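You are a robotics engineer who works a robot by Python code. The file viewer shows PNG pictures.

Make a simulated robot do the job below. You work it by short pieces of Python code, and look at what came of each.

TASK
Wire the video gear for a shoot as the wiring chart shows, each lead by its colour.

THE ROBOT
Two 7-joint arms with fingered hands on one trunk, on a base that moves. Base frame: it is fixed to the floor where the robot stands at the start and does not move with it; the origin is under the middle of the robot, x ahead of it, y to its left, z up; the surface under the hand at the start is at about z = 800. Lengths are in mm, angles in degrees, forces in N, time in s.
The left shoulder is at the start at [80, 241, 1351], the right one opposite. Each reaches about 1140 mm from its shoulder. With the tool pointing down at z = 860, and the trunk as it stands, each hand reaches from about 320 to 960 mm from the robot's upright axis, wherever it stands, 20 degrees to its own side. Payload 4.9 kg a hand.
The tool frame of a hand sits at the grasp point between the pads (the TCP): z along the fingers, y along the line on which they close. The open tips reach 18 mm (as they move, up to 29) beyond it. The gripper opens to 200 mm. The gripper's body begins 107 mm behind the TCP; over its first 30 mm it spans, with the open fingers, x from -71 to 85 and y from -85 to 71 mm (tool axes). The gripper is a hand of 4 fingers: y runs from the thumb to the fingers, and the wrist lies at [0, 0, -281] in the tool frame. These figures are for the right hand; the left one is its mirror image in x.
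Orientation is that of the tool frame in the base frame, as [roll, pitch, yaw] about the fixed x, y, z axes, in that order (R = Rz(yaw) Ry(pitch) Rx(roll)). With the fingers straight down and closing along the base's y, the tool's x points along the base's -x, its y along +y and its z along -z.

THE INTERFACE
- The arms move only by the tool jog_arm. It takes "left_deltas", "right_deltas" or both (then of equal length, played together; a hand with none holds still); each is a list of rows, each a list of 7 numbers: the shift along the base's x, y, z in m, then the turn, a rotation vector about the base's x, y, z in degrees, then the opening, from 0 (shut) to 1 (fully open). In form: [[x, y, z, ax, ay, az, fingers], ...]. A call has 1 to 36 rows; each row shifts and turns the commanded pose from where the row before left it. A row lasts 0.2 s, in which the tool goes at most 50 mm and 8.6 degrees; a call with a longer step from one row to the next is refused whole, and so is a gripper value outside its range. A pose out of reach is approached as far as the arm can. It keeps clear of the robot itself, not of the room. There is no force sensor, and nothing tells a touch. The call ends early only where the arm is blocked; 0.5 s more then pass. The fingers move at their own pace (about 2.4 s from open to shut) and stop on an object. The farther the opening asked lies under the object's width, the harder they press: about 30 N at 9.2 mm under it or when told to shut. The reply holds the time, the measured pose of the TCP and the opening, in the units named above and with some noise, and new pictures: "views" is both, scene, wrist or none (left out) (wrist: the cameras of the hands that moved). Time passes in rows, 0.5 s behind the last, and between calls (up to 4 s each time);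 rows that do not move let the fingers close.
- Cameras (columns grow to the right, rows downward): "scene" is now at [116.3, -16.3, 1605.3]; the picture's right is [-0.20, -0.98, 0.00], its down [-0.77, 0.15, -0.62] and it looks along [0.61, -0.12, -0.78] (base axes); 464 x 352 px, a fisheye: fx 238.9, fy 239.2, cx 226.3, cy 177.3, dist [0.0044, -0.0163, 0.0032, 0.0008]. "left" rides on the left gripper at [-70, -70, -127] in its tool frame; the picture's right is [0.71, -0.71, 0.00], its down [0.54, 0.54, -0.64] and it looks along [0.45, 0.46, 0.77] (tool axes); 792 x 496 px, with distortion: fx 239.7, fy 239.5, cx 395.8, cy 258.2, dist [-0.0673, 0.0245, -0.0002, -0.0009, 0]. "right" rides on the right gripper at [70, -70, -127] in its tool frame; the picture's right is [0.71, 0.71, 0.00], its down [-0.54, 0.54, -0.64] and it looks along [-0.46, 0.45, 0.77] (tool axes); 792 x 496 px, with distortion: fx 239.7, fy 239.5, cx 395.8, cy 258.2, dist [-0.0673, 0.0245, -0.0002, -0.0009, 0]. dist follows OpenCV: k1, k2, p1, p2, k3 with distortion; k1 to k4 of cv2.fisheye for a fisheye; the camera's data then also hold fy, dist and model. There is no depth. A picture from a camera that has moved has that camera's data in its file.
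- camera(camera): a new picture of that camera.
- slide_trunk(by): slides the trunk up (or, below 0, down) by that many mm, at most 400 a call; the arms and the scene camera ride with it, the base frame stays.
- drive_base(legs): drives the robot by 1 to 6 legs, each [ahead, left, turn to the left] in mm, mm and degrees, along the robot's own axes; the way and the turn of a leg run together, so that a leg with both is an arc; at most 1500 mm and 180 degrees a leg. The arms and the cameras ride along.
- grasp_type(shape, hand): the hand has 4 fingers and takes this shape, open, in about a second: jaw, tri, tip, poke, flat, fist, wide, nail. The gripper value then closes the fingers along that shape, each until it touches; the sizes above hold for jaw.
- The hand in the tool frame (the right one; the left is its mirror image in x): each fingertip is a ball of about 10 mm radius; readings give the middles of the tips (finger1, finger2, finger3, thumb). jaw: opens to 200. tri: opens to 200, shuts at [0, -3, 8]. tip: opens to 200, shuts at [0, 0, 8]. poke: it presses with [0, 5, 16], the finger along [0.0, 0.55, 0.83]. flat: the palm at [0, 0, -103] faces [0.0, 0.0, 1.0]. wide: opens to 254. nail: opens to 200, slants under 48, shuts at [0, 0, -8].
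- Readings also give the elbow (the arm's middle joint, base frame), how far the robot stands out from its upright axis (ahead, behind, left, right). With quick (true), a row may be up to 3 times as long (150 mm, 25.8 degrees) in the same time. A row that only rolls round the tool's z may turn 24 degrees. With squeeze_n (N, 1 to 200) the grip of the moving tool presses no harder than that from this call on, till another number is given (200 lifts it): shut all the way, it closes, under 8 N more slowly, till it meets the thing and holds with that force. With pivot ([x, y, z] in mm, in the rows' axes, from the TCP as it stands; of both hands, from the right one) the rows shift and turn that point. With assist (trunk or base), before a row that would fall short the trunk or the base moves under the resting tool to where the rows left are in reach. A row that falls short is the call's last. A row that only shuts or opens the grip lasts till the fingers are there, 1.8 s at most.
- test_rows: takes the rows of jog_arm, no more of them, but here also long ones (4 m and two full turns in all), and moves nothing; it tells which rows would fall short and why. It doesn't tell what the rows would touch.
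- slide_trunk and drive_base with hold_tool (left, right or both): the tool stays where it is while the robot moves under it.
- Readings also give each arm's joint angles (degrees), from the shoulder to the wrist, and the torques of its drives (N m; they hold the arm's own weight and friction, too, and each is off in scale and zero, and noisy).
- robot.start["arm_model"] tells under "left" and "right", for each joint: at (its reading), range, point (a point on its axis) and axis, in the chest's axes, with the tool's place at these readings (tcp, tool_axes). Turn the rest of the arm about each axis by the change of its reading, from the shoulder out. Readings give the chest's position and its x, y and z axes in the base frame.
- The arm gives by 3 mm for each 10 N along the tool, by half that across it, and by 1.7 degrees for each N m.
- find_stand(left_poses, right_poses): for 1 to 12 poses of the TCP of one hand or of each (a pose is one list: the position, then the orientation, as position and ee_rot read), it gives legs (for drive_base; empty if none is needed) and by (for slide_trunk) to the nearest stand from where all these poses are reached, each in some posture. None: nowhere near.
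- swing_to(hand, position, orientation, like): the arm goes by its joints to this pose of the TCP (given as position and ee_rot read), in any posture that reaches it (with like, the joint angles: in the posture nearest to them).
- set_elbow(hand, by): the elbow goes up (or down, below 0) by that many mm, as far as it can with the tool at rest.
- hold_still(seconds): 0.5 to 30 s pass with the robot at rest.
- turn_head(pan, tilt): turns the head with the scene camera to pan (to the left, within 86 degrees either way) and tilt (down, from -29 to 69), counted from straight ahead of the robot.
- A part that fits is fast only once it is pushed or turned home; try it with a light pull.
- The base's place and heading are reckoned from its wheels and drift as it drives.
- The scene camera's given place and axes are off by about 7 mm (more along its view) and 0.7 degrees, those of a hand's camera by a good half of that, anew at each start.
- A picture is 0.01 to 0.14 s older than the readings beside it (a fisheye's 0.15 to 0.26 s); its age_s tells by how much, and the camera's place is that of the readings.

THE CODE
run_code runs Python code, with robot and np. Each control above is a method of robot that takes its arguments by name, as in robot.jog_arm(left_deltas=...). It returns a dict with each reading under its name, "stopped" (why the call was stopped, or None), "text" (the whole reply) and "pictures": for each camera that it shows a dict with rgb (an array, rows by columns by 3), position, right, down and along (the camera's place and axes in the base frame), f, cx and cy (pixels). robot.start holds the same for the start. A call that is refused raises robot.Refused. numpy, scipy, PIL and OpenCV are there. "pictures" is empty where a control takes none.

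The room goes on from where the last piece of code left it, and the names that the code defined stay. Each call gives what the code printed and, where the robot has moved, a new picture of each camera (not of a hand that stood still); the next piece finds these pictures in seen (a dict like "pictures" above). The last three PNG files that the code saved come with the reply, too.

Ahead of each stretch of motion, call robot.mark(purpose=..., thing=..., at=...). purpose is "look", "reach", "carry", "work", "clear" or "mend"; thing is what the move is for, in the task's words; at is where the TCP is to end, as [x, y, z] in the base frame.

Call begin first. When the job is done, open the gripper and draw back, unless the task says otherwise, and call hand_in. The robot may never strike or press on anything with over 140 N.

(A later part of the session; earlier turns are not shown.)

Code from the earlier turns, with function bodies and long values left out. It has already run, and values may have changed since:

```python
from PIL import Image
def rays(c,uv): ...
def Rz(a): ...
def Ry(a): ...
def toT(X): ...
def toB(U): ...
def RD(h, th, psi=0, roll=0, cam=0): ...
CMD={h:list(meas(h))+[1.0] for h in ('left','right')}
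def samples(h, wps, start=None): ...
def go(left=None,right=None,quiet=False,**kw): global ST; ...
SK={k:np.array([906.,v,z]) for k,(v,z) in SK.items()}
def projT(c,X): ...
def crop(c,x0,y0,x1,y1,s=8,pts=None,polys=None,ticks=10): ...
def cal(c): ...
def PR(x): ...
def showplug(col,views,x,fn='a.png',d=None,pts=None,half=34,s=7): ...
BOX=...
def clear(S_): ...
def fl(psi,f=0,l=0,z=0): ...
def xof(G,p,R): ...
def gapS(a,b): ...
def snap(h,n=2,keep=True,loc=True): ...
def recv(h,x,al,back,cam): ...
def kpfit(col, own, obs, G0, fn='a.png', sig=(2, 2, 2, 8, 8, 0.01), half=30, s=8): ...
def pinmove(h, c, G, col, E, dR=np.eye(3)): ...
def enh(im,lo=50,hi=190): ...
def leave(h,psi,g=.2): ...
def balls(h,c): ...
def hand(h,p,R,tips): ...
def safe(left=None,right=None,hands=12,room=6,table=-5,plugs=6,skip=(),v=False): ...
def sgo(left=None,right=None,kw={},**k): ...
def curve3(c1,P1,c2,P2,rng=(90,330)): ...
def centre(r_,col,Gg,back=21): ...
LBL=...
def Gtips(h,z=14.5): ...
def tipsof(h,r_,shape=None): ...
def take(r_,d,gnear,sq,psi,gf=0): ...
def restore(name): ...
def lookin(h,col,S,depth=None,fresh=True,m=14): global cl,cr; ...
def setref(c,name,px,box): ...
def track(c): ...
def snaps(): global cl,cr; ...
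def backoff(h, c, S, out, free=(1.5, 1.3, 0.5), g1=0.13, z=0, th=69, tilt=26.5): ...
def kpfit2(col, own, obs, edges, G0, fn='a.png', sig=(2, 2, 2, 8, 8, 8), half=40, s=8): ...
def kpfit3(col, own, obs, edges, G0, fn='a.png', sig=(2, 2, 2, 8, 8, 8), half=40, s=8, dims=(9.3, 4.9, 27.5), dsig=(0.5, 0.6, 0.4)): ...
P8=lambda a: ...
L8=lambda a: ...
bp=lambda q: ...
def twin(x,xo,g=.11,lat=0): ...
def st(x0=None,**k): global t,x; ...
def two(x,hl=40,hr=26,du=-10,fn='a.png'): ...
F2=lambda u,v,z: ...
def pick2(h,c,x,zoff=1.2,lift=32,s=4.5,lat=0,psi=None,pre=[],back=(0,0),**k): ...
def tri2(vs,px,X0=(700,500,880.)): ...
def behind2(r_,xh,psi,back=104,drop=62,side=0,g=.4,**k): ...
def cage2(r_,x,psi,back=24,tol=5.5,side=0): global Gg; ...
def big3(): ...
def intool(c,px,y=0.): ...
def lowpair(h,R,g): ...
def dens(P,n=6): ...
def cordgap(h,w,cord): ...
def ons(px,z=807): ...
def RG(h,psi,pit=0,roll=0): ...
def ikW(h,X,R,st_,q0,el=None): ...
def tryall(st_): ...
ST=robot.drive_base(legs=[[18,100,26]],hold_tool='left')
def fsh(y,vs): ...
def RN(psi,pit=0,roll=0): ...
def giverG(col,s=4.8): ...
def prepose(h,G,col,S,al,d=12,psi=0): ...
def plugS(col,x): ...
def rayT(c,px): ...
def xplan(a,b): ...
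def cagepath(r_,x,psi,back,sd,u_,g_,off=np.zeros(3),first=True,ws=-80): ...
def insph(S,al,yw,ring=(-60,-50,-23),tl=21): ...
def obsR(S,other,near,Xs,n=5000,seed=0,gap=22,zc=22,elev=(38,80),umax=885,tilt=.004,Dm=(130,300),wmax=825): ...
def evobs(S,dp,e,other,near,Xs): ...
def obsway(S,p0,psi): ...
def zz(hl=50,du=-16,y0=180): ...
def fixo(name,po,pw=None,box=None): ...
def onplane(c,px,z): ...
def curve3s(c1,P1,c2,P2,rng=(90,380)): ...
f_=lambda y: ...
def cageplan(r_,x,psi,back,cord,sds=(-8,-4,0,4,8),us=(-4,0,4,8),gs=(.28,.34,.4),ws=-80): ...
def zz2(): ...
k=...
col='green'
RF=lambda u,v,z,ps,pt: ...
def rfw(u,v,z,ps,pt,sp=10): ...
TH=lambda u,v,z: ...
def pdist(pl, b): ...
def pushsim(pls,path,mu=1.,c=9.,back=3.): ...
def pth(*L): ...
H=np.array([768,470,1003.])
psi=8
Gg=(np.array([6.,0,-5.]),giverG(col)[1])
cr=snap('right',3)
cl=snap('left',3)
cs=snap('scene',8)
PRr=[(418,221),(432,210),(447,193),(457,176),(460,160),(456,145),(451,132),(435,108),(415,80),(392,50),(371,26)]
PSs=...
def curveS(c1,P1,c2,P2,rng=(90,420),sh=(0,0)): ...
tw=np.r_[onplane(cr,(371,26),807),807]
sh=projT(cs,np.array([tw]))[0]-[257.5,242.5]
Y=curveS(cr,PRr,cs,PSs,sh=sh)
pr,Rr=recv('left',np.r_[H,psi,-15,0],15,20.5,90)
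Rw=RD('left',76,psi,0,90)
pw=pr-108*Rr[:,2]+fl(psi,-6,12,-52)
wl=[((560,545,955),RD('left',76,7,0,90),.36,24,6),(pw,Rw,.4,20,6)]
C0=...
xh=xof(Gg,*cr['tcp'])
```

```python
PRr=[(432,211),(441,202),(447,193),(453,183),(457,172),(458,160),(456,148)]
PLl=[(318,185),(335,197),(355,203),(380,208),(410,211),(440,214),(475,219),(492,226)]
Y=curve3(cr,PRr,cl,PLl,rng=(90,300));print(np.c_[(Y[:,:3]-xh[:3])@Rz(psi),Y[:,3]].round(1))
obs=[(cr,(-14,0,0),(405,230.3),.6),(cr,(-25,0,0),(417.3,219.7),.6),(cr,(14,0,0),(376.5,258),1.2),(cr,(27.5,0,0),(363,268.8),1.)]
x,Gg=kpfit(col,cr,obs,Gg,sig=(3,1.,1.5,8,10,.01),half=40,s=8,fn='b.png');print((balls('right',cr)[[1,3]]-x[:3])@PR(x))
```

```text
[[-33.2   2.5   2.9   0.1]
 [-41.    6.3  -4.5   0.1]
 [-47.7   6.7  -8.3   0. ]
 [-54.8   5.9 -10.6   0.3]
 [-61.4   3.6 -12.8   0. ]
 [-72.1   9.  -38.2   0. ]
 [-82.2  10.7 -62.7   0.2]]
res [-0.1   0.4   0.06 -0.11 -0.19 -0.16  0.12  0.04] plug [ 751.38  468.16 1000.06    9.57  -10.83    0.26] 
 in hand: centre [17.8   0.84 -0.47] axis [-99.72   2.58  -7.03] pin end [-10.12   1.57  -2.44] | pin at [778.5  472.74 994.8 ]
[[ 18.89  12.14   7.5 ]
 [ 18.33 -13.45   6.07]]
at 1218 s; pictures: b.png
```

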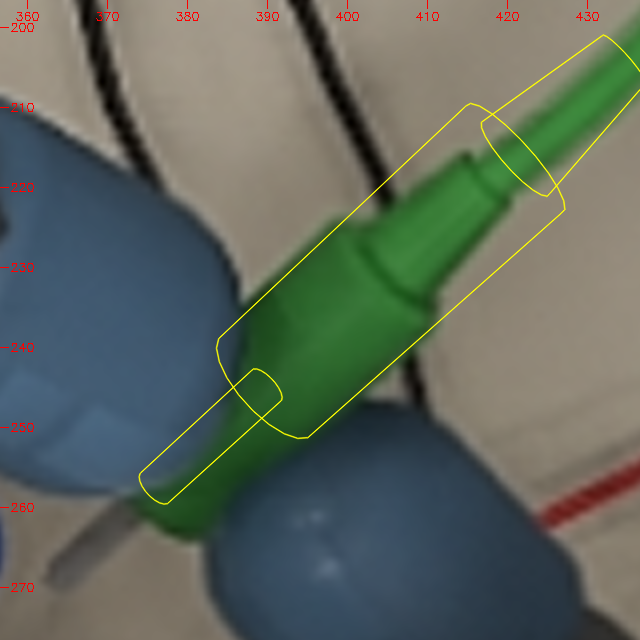

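```python
Gg=(np.array([6.,0,-5.]),giverG(col)[1])
obs=[(cr,(-28,0,0),(405,230.3),.6),(cr,(-39,0,0),(417.3,219.7),.6),(cr,(0,0,0),(376.5,258),1.2),(cr,(13.5,0,0),(363,268.8),1.)]
x,Gg=kpfit(col,cr,obs,Gg,sig=(3,1.,1.,8,10,.01),half=40,s=8,fn='b.png');print((balls('right',cr)[[1,3]]-x[:3])@PR(x))
CORD=dens(np.r_[[x[:3]-25*PR(x)[:,0]],Y[[2,5,6],:3]*[1,1,1],[[668,468,900],[661,471,882],[660,445,872],[654,351,807]]]);print(Y.round())
best=cageplan('left',x,psi,25,CORD,sds=(-4,0,4,8),us=(-8,-4,0,4),gs=(.28,.34,.4),ws=12)
o_=-cl['off']*[.5,.5,.5]-Rz(psi)[:,0]*.5-[0,0,.3]; w=cagepath('left',x,psi,25,*best,o_,first=False,ws=12); cg=cordgap('left',w,CORD); print(cg,w[0][0],CMD['left'][0])
```

```text
res [-0.12  0.38  0.17 -0.27 -0.21 -0.14  0.15  0.03] plug [ 764.38  468.64 1001.06   10.98  -13.41    0.26] 
 in hand: centre [ 5.56 -0.49 -4.76] axis [-99.85   4.92  -2.49] pin end [-22.4    0.89  -5.46] | pin at [791.11 473.83 994.57]
[[  6.54  13.63   4.45]
 [  5.45 -11.93   2.85]]
[[ 731.  467. 1004.    0.]
 [ 722.  470.  997.    0.]
 [ 716.  469.  993.    0.]
 [ 709.  467.  991.    0.]
 [ 703.  464.  989.    0.]
 [ 691.  468.  963.    0.]
 [ 681.  468.  939.    0.]]
[(10, 10, -4, 4, 0, 0.4), (10, 10, -4, 4, 0, 0.34), (10, 10, -8, 8, 0, 0.4), (10, 10, -8, 8, 0, 0.34), (10, 10, -8, 8, 0, 0.28), (10, 10, -8, 4, -4, 0.4), (10, 10, -8, 4, -4, 0.34), (10, 10, -12, 8, 4, 0.4)]
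[(33, 33, 36), (31, 31, 36), (23, 23, 36), (18, 18, 36), (16, 16, 36), (10, 10, 36), (11, 11, 36), (12, 12, 36), (15, 15, 36), (9, 9, 36), (12, 12, 36), (15, 15, 0), (10, 10, 0), (12, 12, 0), (14, 14, 18)] [643.25 454.36 973.16] [639.16 464.01 952.72]
at 1218 s; pictures: b.png
```

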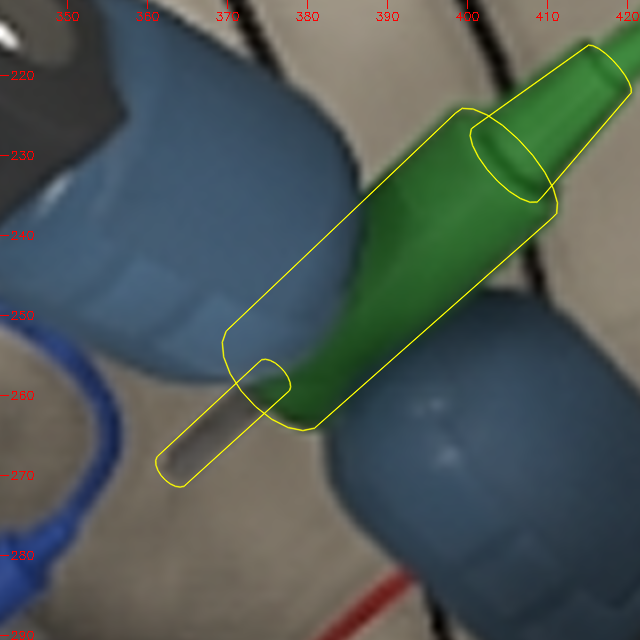

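```python
psi=9.5
w=cagepath('left',x,psi,24.7,4,0,.38,o_,first=False,ws=12);cg=cordgap('left',w,CORD);print(cg)
assert min(c_[0] for c_ in cg)>=5
robot.mark(purpose='reach',thing='green plug, from the other hand',at=toB(w[-1][0]).tolist())
sgo(left=w,hands=-3,kw=dict(quiet=True));d=centre('left',col,Gg,24.7);print(d,ST['right_finger_gap'])
```

```text
[(32, 32, 36), (29, 29, 36), (21, 21, 36), (15, 15, 36), (13, 13, 36), (9, 9, 36), (9, 9, 36), (11, 11, 36), (14, 14, 36), (9, 9, 36), (12, 12, 36), (15, 15, 36), (11, 11, 0), (12, 12, 18), (14, 14, 18)]
{'b:hands': (7.0, 14, 54, 57)} 15 rows
left off [ 0.48  1.53 -0.93] [-0.06  0.39  0.04] 1 sockets
right off [-3.94 -0.94 -1.59] [ 0.27 -0.09  0.02] 2 sockets
ring error [-1.61  0.47  0.47] [[-21.2, -0.2, 6.1], [0.1, 22.1, 5.6], [21.2, 0.0, 6.4], [-0.1, -23.5, 6.0]]
[ 0.61 -0.71  1.47] 5.0
at 1222 s; pictures: scene, left, a.png
```

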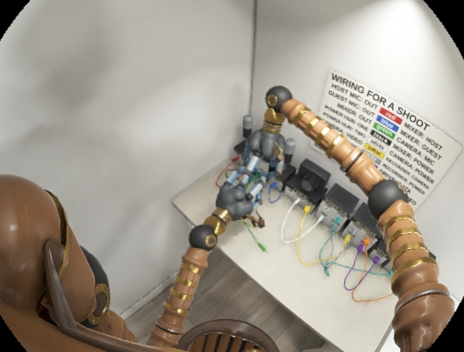

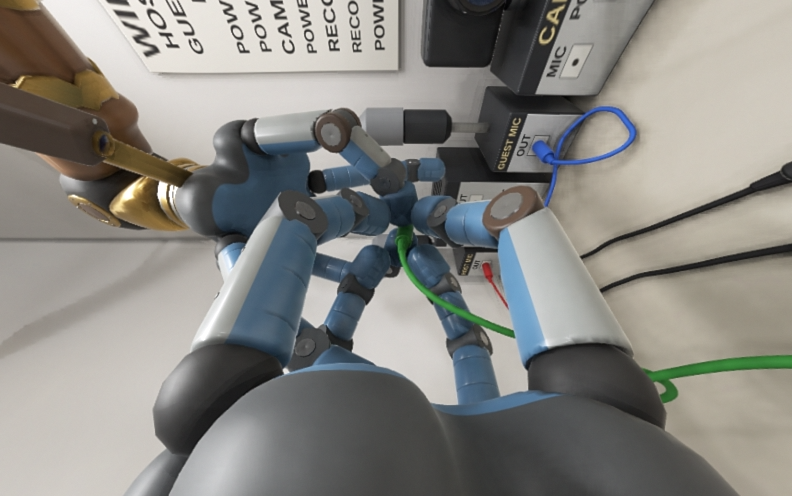

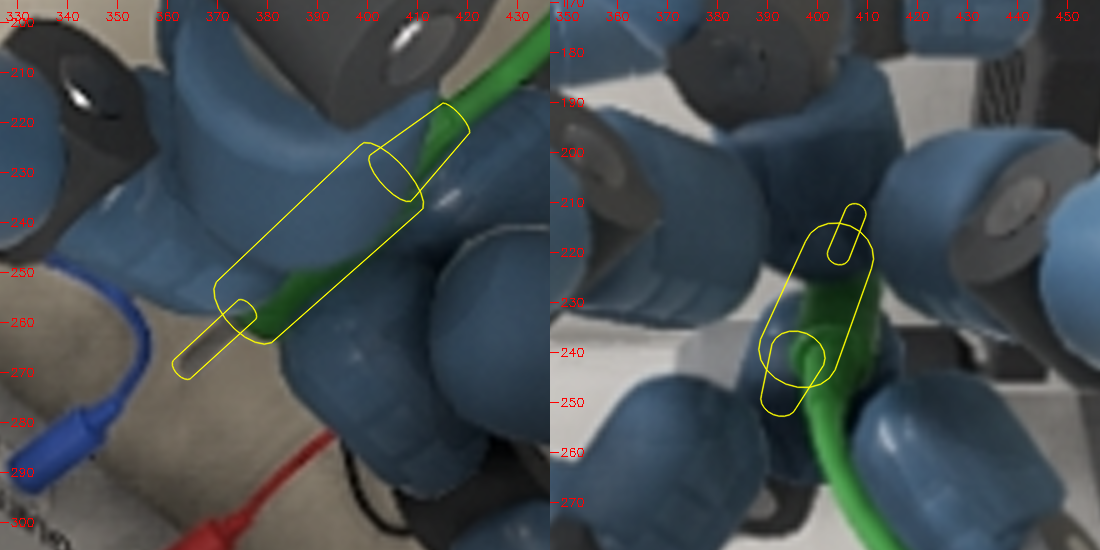

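```python
cl=snap('left',8);cr=snap('right',8);print(ST['right_fingertips'])
Image.fromarray(enh(crop(cal(cl),380,210,430,275,15,ticks=5),10,150)).save('b.png');Image.fromarray(enh(crop(cal(cr),350,195,445,280,11,ticks=5),10,170)).save('c.png')
```

```text
left off [ 0.48  1.53 -0.93] [-0.06  0.39  0.04] 1 sockets
right off [-3.94 -0.94 -1.59] [ 0.27 -0.09  0.02] 2 sockets
[[115.4, 0.3, 5.9], [0.8, 13.2, -8.1], [-116.1, 0.9, 6.2], [-0.6, -11.3, -8.2]]
at 1222 s; pictures: b.png, c.png
```

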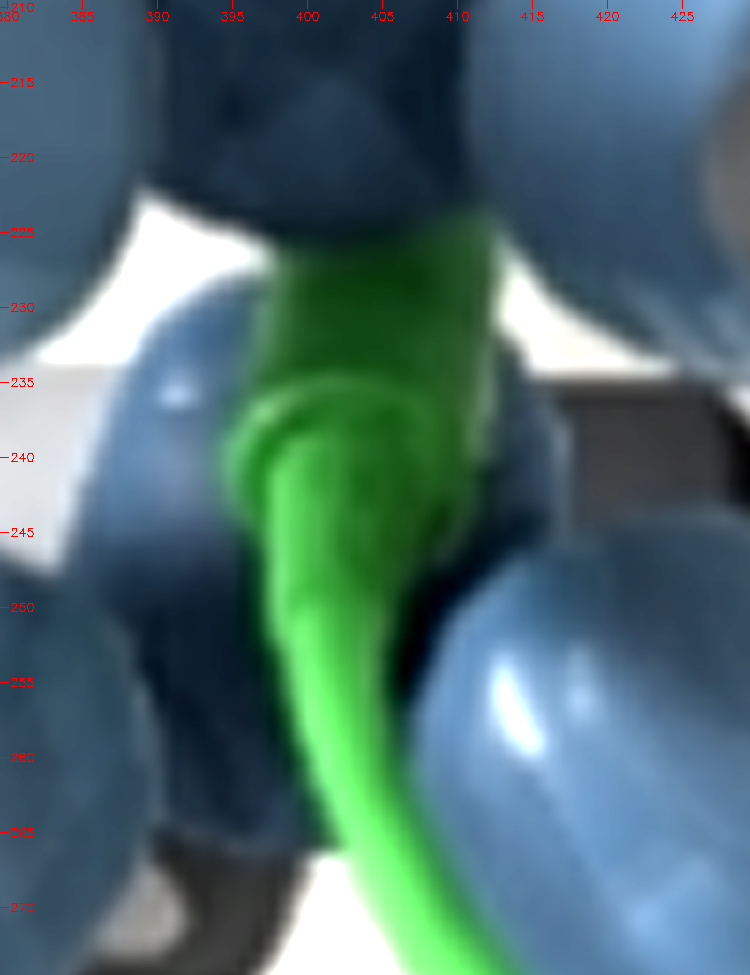

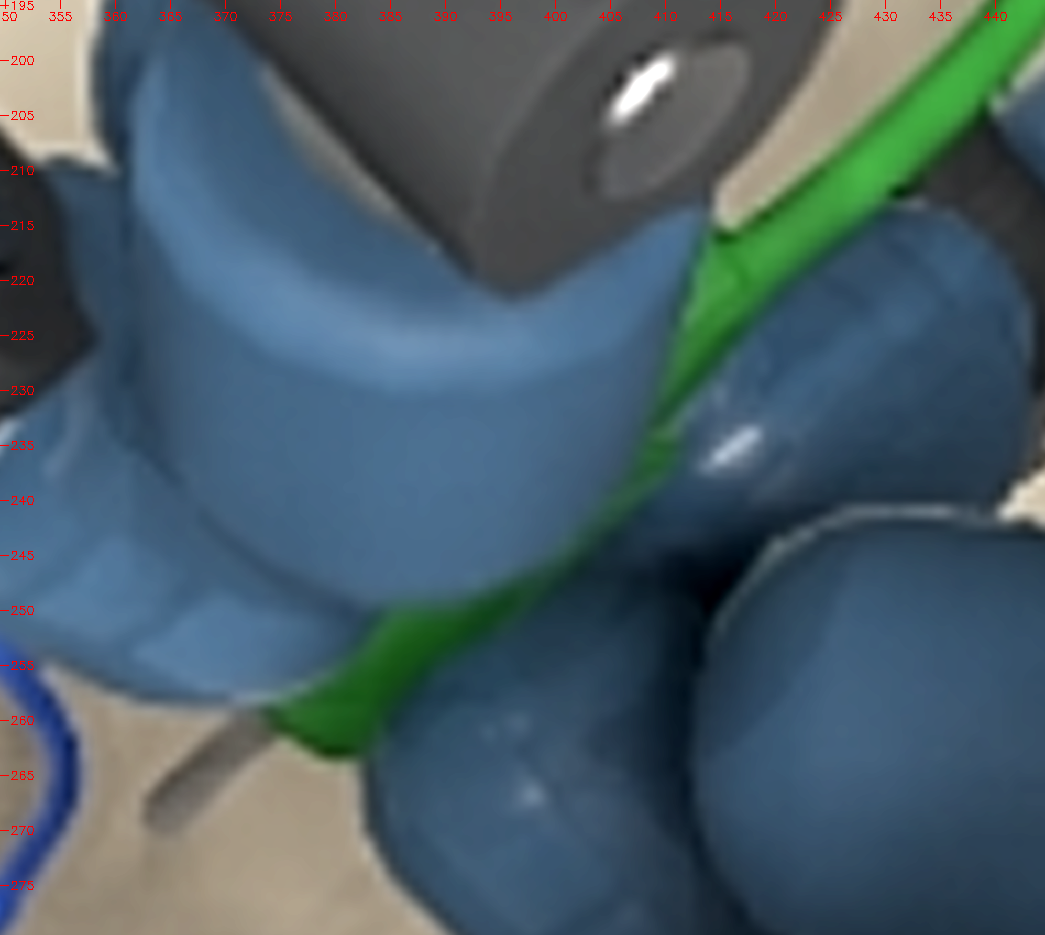

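```python
obs=[(cr,(-39,0,0),(417.3,219.7),.8),(cr,(0,0,0),(376.5,258),1.),(cr,(13.5,0,0),(363,269.3),1.),(cl,(-28,0,0),(403,241.5),.6),(cl,(-39,0,0),(401.3,250.5),1.)]
x,Gg=kpfit(col,cr,obs,Gg,sig=(3,1.5,2.5,8,15,.01),half=40,s=8,fn='b.png');print((balls('right',cr)[[1,3]]-x[:3])@PR(x),(balls('left',cl)-x[:3])@PR(x))
d=centre('left',col,Gg,24.5);print(d)
```

```text
res [-0.29 -0.22 -0.33 -0.04  0.04  0.11 -0.05  0.15 -0.26  0.33] plug [765.38 470.4  997.21   9.91  -9.72   0.26] 
 in hand: centre [ 3.47  1.15 -1.33] axis [-99.55   3.18  -8.95] pin end [-24.4    2.04  -3.84] | pin at [792.56 475.15 992.48]
[[  3.65  11.9    6.57]
 [  4.27 -12.63   6.41]] [[-17.25 -16.05  17.16]
 [-17.66  14.78  17.67]
 [-11.93  13.94 -12.34]
 [-12.27 -17.75 -13.83]]
left off [ 0.49  1.52 -0.93] [-0.06  0.39  0.04] 1 sockets
right off [-3.94 -0.94 -1.59] [ 0.27 -0.09  0.02] 2 sockets
ring error [ 2.91 -1.46  1.73] [[-21.2, -0.2, 6.1], [0.1, 22.1, 5.6], [21.2, 0.0, 6.4], [-0.1, -23.5, 6.0]]
[ 1.52  1.3  -3.1 ]
at 1222 s; pictures: b.png, a.png
```

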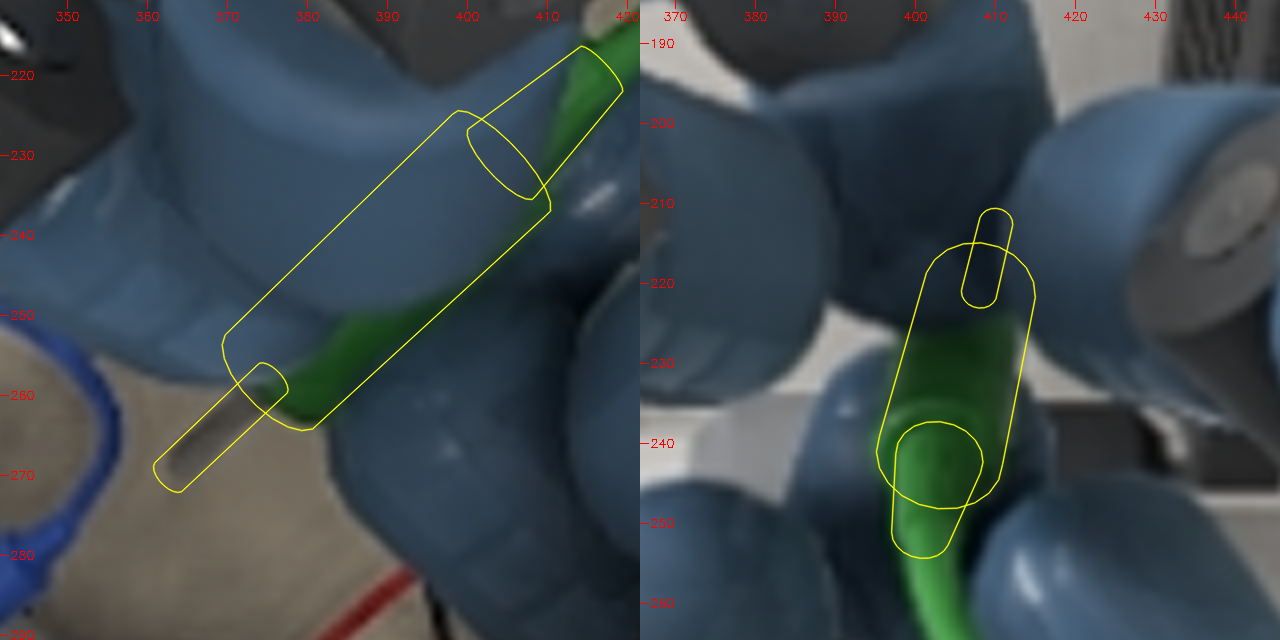

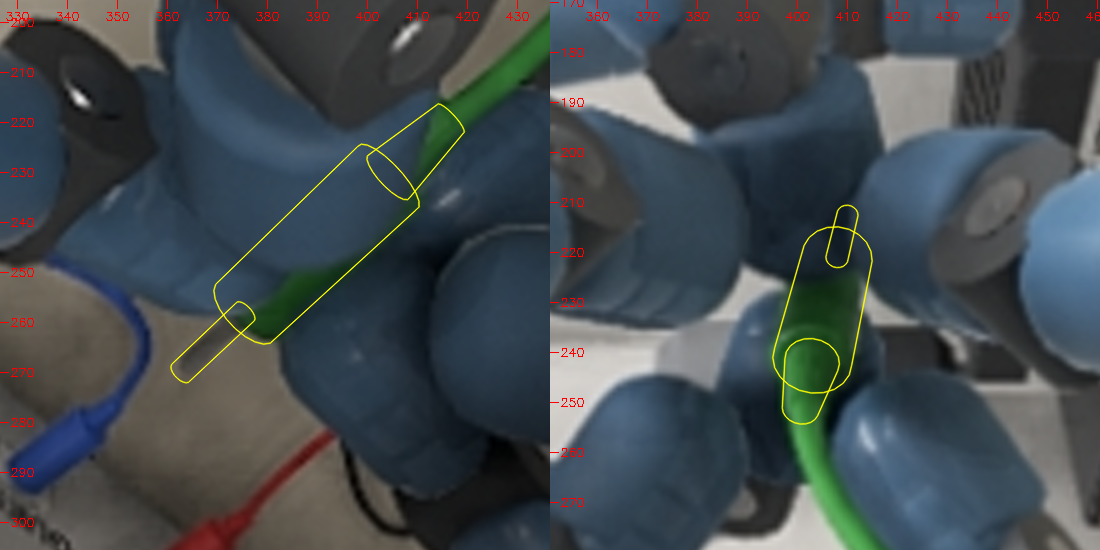

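```python
t=take('left',d+[-.3,-.4,.3],.12,10,psi,0);rr_=np.hypot(t[:,0],t[:,1]);print(rr_)
assert min(rr_[0]+rr_[2],rr_[1]+rr_[3])<32
wl=leave('right',psi);robot.mark(purpose='clear',thing=col+' plug, handed over',at=toB(wl[-1][0]).tolist())
go(right=wl,squeeze_n=200);t=np.array(ST['left_fingertips']);print('cage',t.tolist(),np.hypot(t[:,0],t[:,1]));Gc=Gtips('left',18.5)
cl=snap('left',4);cr=snap('right',4);showplug(col,[cr,cl],xof(Gc,*cl['tcp']),half=40,s=8)
S=Sx=SK['cMIC'];oth=insph(S,12.5,0);near=oth[:len(oth)//3*2];Xs=[S+[-4,0,0],S+[-20,0,4],S+[-32,0,7]]
for dp,e in (((-150,-82,131),(61,28,45)),((-152,-82,124),(61,28,45))): evobs(S,dp,e,oth,near,Xs)
```

```text
cage [[-11.0, 0.2, 7.2], [-0.1, 13.0, 8.0], [16.0, -0.6, 5.9], [0.3, -13.4, 8.5]]
[11.   13.   16.01 13.4 ]
right pos [ 807.62  475.54 1049.7 ] err [-2.32 -1.36 -1.92] rot [ 0.3  -0.06  0.02] gap 36.1 q [   4.8   76.7  -71.3   66.1   84.5 -104.4  -12.5] el [ 785.38   82.54 1256.8 ]
cage [[-11.0, 0.2, 7.2], [-0.1, 13.0, 8.0], [16.0, -0.6, 5.9], [0.3, -13.4, 8.5]] [11.   13.   16.01 13.4 ]
left off [ 0.09  1.19 -0.86] [-0.07  0.38  0.01] 1 sockets
right off [-1.77 -1.34 -2.83] [ 0.25 -0.13  0.18] 2 sockets
(-150, -82, 131) (61, 28, 45) px [108.  75.] mm [2.7 1.6 1.7] cam [ -74. -223.  137.] free 21 4 gap 32 (50, 'hub') [ 53.  46. -79. 105.  91. -80. -94.] 0.0
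(-152, -82, 124) (61, 28, 45) px [106.  85.] mm [2.7 1.5 1.7] cam [ -76. -223.  130.] free 19 4 gap 28 (49, 'hub') [ 53.  45. -79. 105.  91. -80. -94.] 0.0
at 1225 s; pictures: scene, right, left, a.png
```

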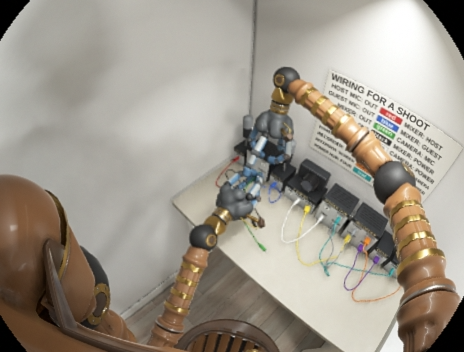

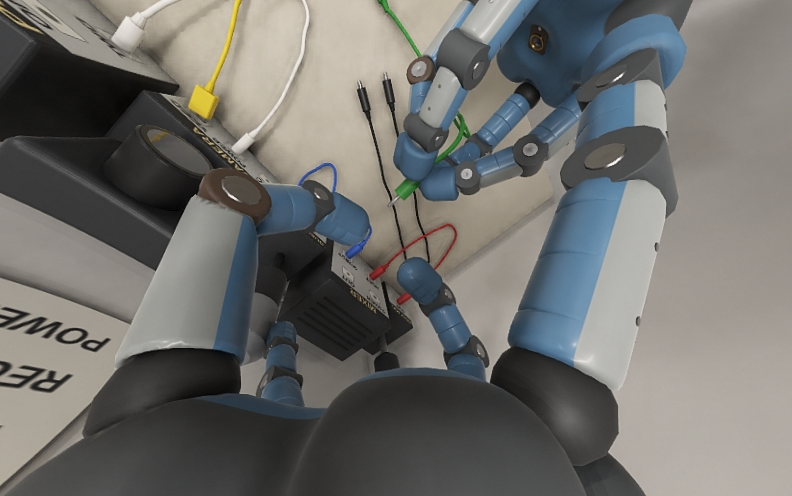

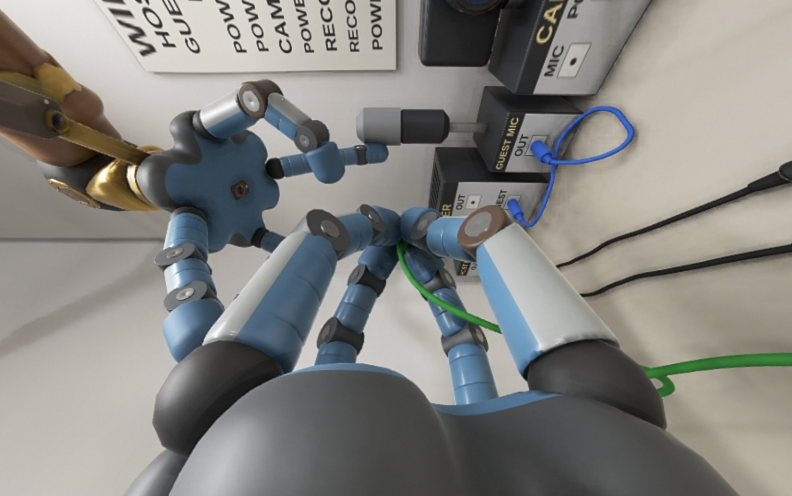

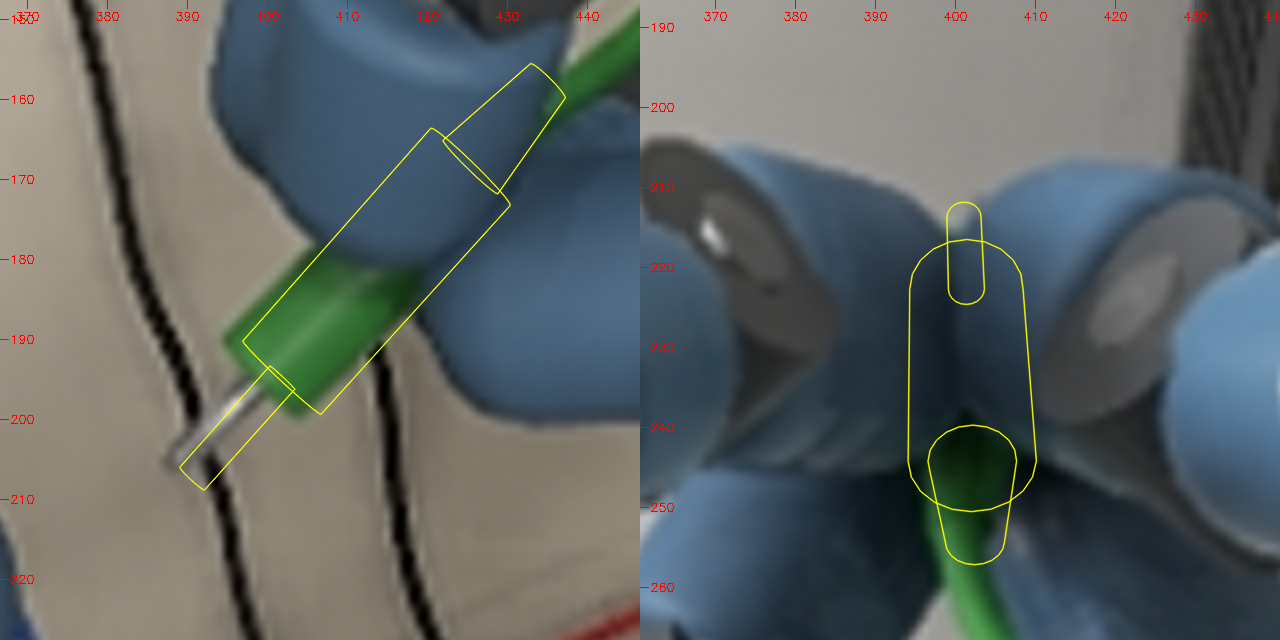

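```python
obs=[(cr,(0,0,0),(399.3,194.7),.7),(cr,(14,0,0),(388.5,205.7),1.),(cl,(13,0,0),(401,214),1.5),(cl,(-39,0,0),(399.5,254),1.5)]
x,G=kpfit(col,cl,obs,Gc,sig=(3,1.5,1.5,8,8,.01),half=40,s=8,fn='a.png');print((balls('left',cl)-x[:3])@PR(x))
EXCL={'cMIC'};gw,ob_=obsway(S,CMD['right'][0],psi)
pe,Re_=pinmove('left',cl,G,col,S+[-10,0,.5],Rz(-x[3])@Rz(psi)@Ry(8.5)@Rz(-psi));print(pe,xof(G,pe,Re_),clear(hand('left',pe,Re_,t))['table'],hand('left',pe,Re_,t)[[0,18,36,54],:3].round())
wr=[(None,None,None)]*3+[((752,450,970),RD('left',87,7,0,90),None,16,4),((790,408,905),RD('left',82,2,0,90),None,20,5),(pe+[-20,0,14],Ry(1)@Re_,None,20,5),(pe,Re_,None,12,2)]
BLUE=dens(np.array([[867,469,838],[845,466,826],[826,450,812],[818,425,805],[832,412,804],[855,425,804],[872,460,804],[868,520,812]],float));print(gapS(hand('left',pe,Re_,t),np.c_[BLUE,np.full(len(BLUE),2.)]))
print([onplane(cl,px,804).round().tolist() for px in ((635,135),(625,115),(605,107),(580,115),(560,145))])
for k in range(5):
    try: safe(left=wr,right=[(None,None,None)]*(2*k)+gw,room=3,v=True);break
    except RuntimeError as e:
        print(e)
        if 'hands' not in str(e) or k==4: raise
```

```text
res [ 0.37 -0.09 -0.08  0.27  0.21 -0.48  0.07 -0.06] plug [765.67 470.95 997.6    7.33  -3.01  -0.01] 
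 in hand: centre [ 1.67 -0.3  19.36] axis [ 0.57 -5.93 99.82] pin end [ 1.83 -1.96 47.31] | pin at [793.4  474.51 996.13]
[[-12.24  -9.06   8.77]
 [-12.14   7.72  10.11]
 [-13.34   9.4  -10.97]
 [-10.07 -10.64  -8.76]]
[849.76 389.15 850.83] [868.65 390.83 846.58  -0.04 -11.13  -0.31] (np.float64(-1.2565630079266157), 48) [[858. 382. 858.]
 [859. 399. 859.]
 [853. 400. 838.]
 [857. 380. 840.]]
(np.float64(-0.6), 46, 18)
[[834.0, 427.0], [856.0, 420.0], [882.0, 421.0], [910.0, 437.0], [917.0, 472.0]]
{'l:table': (-1.3, 16, 48), 'r:mic2': (-7.7, 2, 36)} 19 rows
left [ 11. -19. -46. 102.  36. -26.  -8.   0.] [ 38. -12. -15. 126.  43. -20.   7.   0.]
right [   5.   76. -108.   69.   81. -107. -106.    0.] [ 59.  79. -69. 125. 124. -45. -11.   0.]
{('r', 'mic2'): (-7.7, 2, 36)}
Traceback (most recent call last):
  File "code666", line 9, in <module>
    try: safe(left=wr,right=[(None,None,None)]*(2*k)+gw,room=3,v=True);break
         ~~~~^^^^^^^^^^^^^^^^^^^^^^^^^^^^^^^^^^^^^^^^^^^^^^^^^^^^^^^^^
  File "code151", line 33, in safe
    if bad: raise RuntimeError(str(bad))
            ^^^^^^^^^^^^^^^^^^^^^^^^^^^^
RuntimeError: {('r', 'mic2'): (-7.7, 2, 36)}
at 1225 s; pictures: scene, a.png
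```

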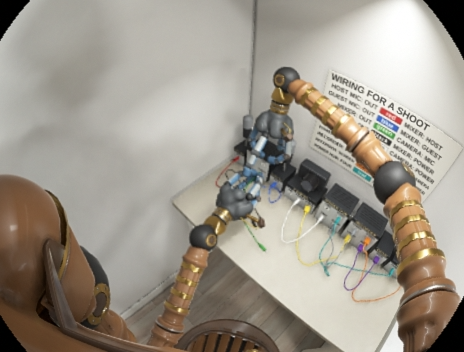

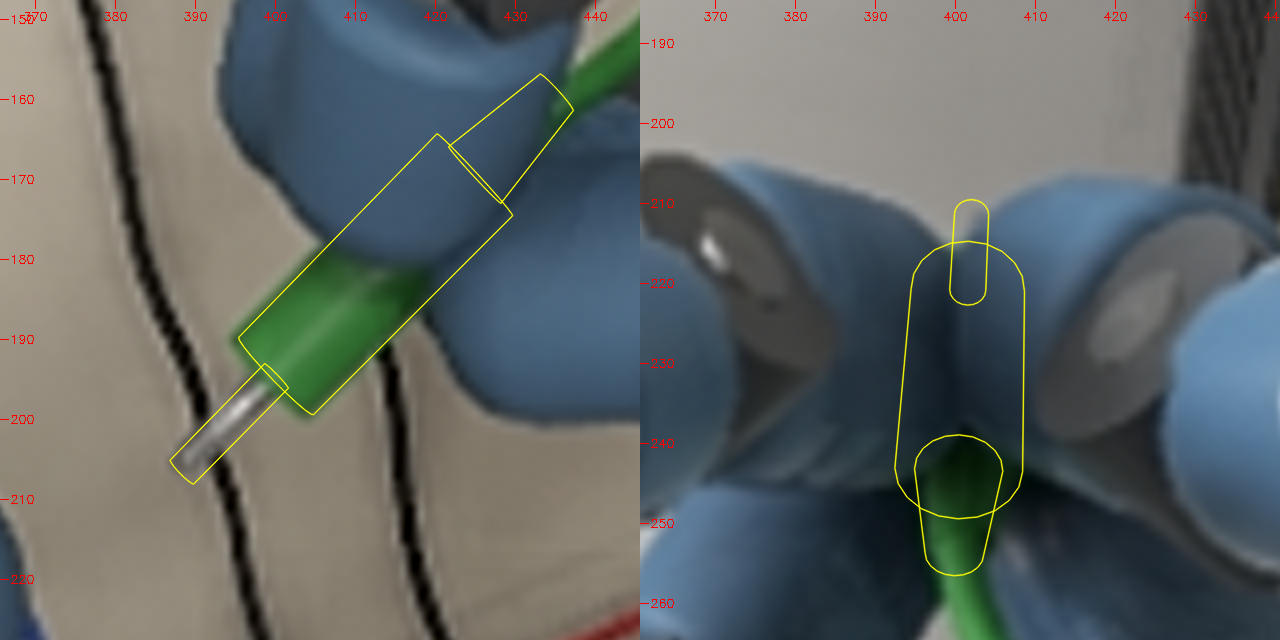

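```python
pe,Re_=pinmove('left',cl,G,col,S+[-10,0,.5],Rz(-x[3])@Rz(psi)@Ry(12)@Rz(-psi));print(pe,xof(G,pe,Re_),clear(hand('left',pe,Re_,t))['table'])
wr=[(None,None,None)]*2+[((752,450,968),RD('left',87,7,0,90),None,16,4),((790,404,905),RD('left',80,2,0,90),None,20,5),(pe+[-20,-2,14],Ry(1)@Re_,None,20,5),(pe,Re_,None,12,2)]
BLUE=dens(np.array([[867,469,838],[845,460,826],[826,445,812],[834,427,804],[856,420,804],[875,425,804],[880,460,808],[868,520,812]],float));BL=np.c_[BLUE,np.full(len(BLUE),2.)]
print([int(gapS(hand('left',p_,R_,t),BL)[0]) for p_,R_,_ in samples('left',wr)])
p0,R0,_=CMD['right'];print(p0,clear(hand('right',p0,R0,np.array(ST['right_fingertips'])))['mic2'])
gw,ob_=obsway(S,p0,psi);gw=[(p0+[-26,-14,30],RN(psi-2,-15),None,16)]+[(p0+[-42,-62,42],RG('right',psi+5,-9),None,24)]+gw[1:]
for k in range(5):
    try: safe(left=wr,right=[(None,None,None)]*(2*k)+gw,room=3,v=True);break
    except RuntimeError as e:
        print(e)
        if 'hands' not in str(e) or k==4: raise
print([np.round(w_[0]).tolist() for w_ in gw],k)
```

```text
[850.45 389.18 853.64] [869.05 390.85 848.24  -0.08 -14.62  -0.45] (np.float64(4.360284225407099), 48)
[167, 167, 158, 149, 140, 127, 112, 97, 83, 70, 55, 42, 31, 24, 17, 11]
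[ 809.94  476.9  1051.62] (np.float64(-7.359059785680263), 46)
{'l:table': (4.4, 20, 48), 'r:mic2': (-16.0, 1, 41)} 21 rows
left [ 11. -19. -50. 104.  30. -30.  -1.   0.] [ 42. -13. -15. 126.  38. -23.   7.   0.]
right [   4.   76. -108.   66.   83. -109. -106.    0.] [ 59.  79. -68. 125. 124. -45.  -7.   0.]
{('r', 'mic2'): (-16.0, 1, 41)}
Traceback (most recent call last):
  File "code667", line 8, in <module>
    try: safe(left=wr,right=[(None,None,None)]*(2*k)+gw,room=3,v=True);break
         ~~~~^^^^^^^^^^^^^^^^^^^^^^^^^^^^^^^^^^^^^^^^^^^^^^^^^^^^^^^^^
  File "code151", line 33, in safe
    if bad: raise RuntimeError(str(bad))
            ^^^^^^^^^^^^^^^^^^^^^^^^^^^^
RuntimeError: {('r', 'mic2'): (-16.0, 1, 41)}
at 1225 s; pictures: scene
```

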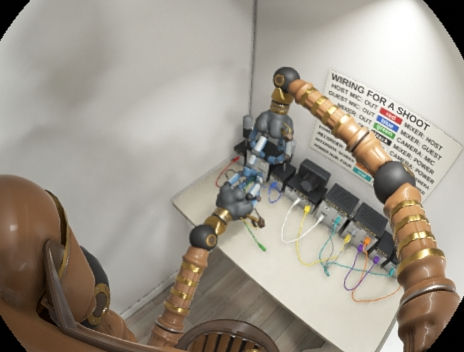

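```python
print(BOX['mic2']);A_=hand('right',*cr['tcp'],np.array(ST['right_fingertips']));print(A_[36:52].round())
cl=snap('left',6);cr=snap('right',6);cs=snap('scene',6)
Image.fromarray(enh(crop(cal(cl),300,80,500,200,6),10,230)).save('a.png');Image.fromarray(enh(crop(cal(cr),190,230,350,420,6),0,160)).save('b.png');Image.fromarray(enh(crop(cs,240,110,320,190,11),20,230)).save('c.png')
print(ST['right_fingertips'])
```

```text
(926.5, 971.5, 448.3, 490.3, 886, 1075)
[[ 940.  495. 1019.   10.]
 [ 940.  495. 1024.   10.]
 [ 940.  495. 1029.   11.]
 [ 940.  495. 1034.   11.]
 [ 940.  495. 1039.   12.]
 [ 940.  495. 1044.   12.]
 [ 940.  495. 1044.   11.]
 [ 937.  494. 1052.   11.]
 [ 935.  494. 1059.   11.]
 [ 932.  494. 1067.   12.]
 [ 929.  493. 1074.   12.]
 [ 927.  493. 1082.   12.]
 [ 927.  493. 1082.   13.]
 [ 919.  492. 1093.   13.]
 [ 912.  491. 1104.   13.]
 [ 904.  489. 1114.   13.]]
no sockets
left off [ 0.06  1.64 -0.79] [-0.06  0.38  0.02] 0 sockets
right off [-1.77 -1.35 -2.82] [ 0.25 -0.13  0.18] 2 sockets
[[135.8, 0.2, -4.6], [-0.1, 26.7, -8.2], [-136.0, 0.4, -5.5], [0.8, -27.6, -8.5]]
at 1225 s; pictures: a.png, b.png, c.png
```

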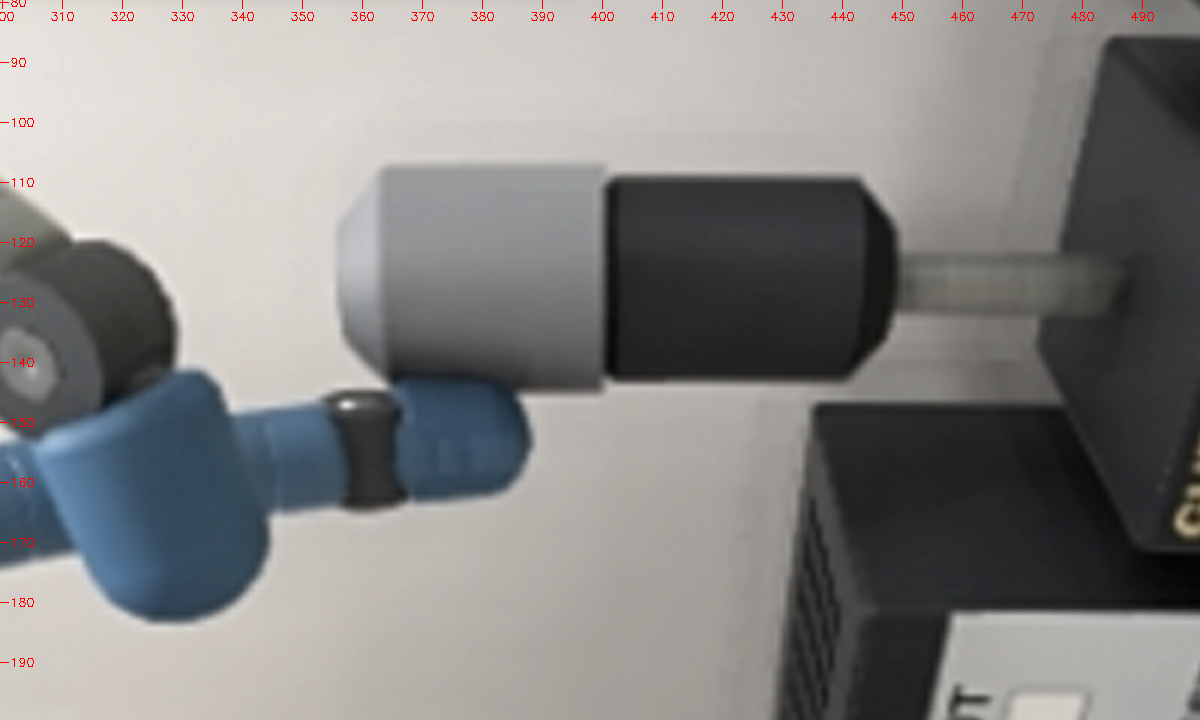

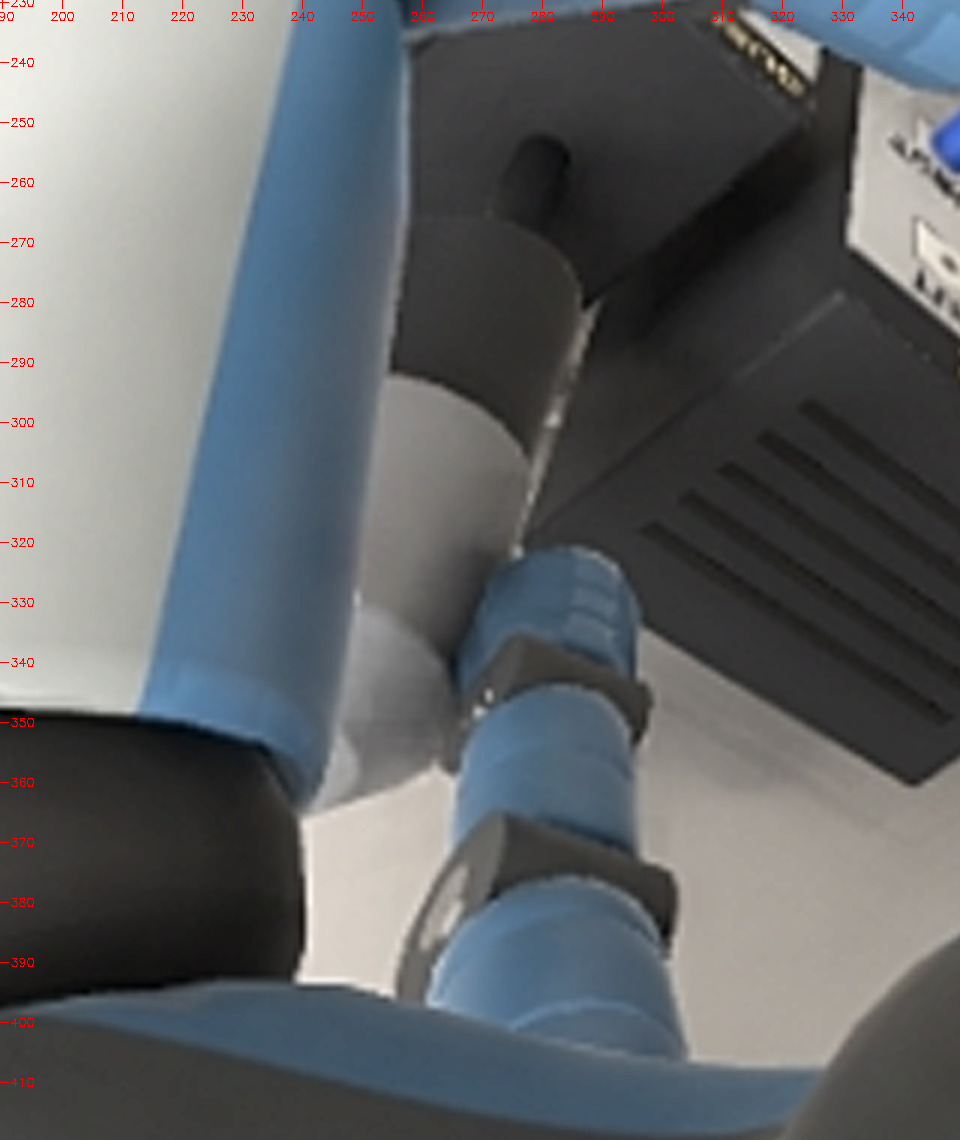

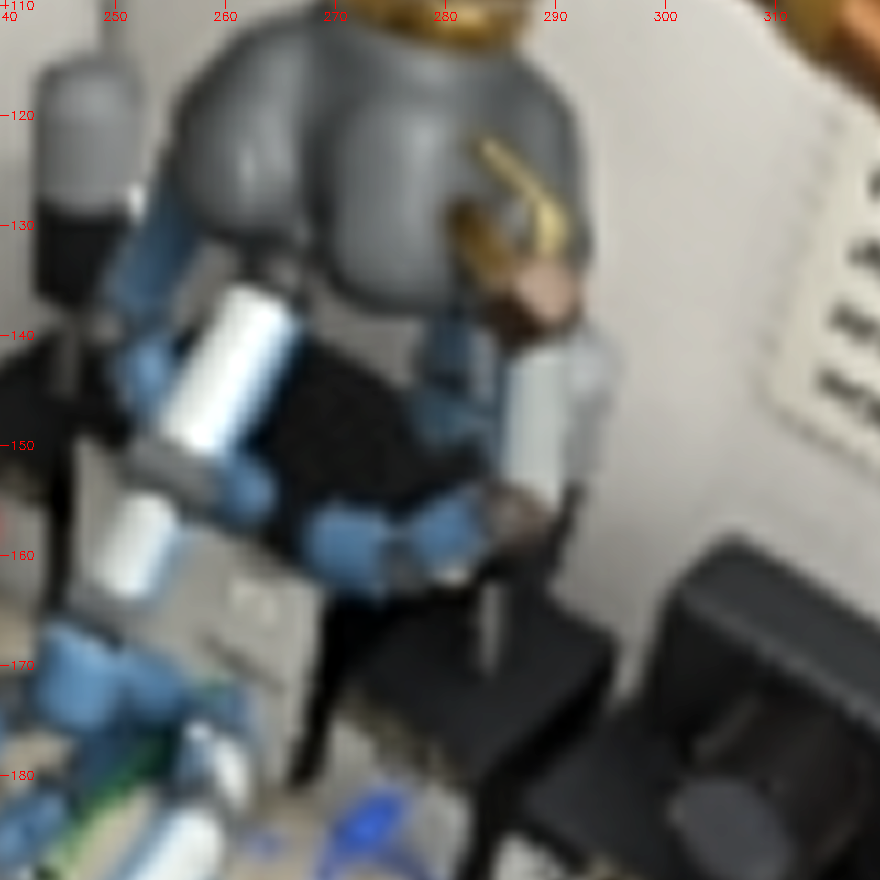

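```python
p0,R0,g0=CMD['right']
def micgap(w):
    o=[]
    for p_,R_,g_ in samples('right',w):
        A_=hand('right',p_,R_,np.array(ST['right_fingertips']));e=np.c_[np.hypot(A_[:,0]-949,A_[:,1]-469.3)-21,A_[:,2]-1062];o.append(int((np.linalg.norm(np.maximum(e,0),axis=1)+np.minimum(e.max(1),0)-A_[:,3]).min()))
    return o
gw,ob_=obsway(S,p0,psi);gw=[(p0+[-14,9,6],R0,None,9),(p0+[-45,4,26],RN(psi+2,-14),None,17),(p0+[-55,-45,42],RG('right',psi+8,-8),None,26)]+gw[1:];print(micgap(gw))
wr=[((752,452,970),RD('left',87,7,0,90),None,14,4),((790,404,905),RD('left',80,2,0,90),None,20,5),(pe+[-20,-2,14],Ry(1)@Re_,None,20,5),(pe,Re_,None,12,2)]
safe(left=wr,right=gw,room=3,skip=('mic2',),v=True);assert min(micgap(gw)[2:])>8
robot.mark(purpose='carry',thing='green lead to '+LBL['cMIC'],at=toB(pe).tolist())
go(left=wr,right=gw);T0=np.array(ST['left_joint torques']);Gc=G
cr=snap('right',10);cl=snap('left',8);zz2();Image.fromarray(np.vstack([cr['rgb'],cl['rgb']])).resize((1188,1488),Image.BICUBIC).save('a.png')
```

```text
[1, 8, 15, 24, 33, 31, 32, 37, 35, 38, 47, 62, 79, 98, 118, 140, 135, 131, 129, 129, 124, 119, 116, 113]
{'l:table': (4.4, 23, 48)} 24 rows
left [ 13. -19. -51. 104.  31. -30.  -1.   0.] [ 44. -13. -16. 126.  39. -24.   4.   0.]
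right [   3.   76. -108.   64.   82. -109. -106.    0.] [ 59.  79. -68. 123. 124. -45.  -9.   0.]
left pos [851.57 390.43 853.6 ] err [ 1.12  1.25 -0.04] rot [ 0.1  -0.15  0.05] gap 10.3 q [ 12.3  -8.5 -26.4 104.9  23.2 -21.2  17.4] el [169.72 298.06 904.2 ]
right pos [753.33 311.36 970.1 ] err [-2.82  1.35 -0.41] rot [ 0.35  0.41 -0.22] gap 40.6 q [ 54.   48.2 -82.4 106.2  93.  -76.3 -92.9] el [ 701.63 -233.18 1053.5 ]
no sockets
right off [-2.75  1.52 -0.52] [ 0.35  0.44 -0.27] 0 sockets
no sockets
left off [ 1.78  1.29 -0.26] [ 0.1  -0.12  0.02] 0 sockets
socket px [86.93 69.24] [401.51 206.03]
at 1231 s; pictures: scene, right, left, b.png, c.png, a.png
```

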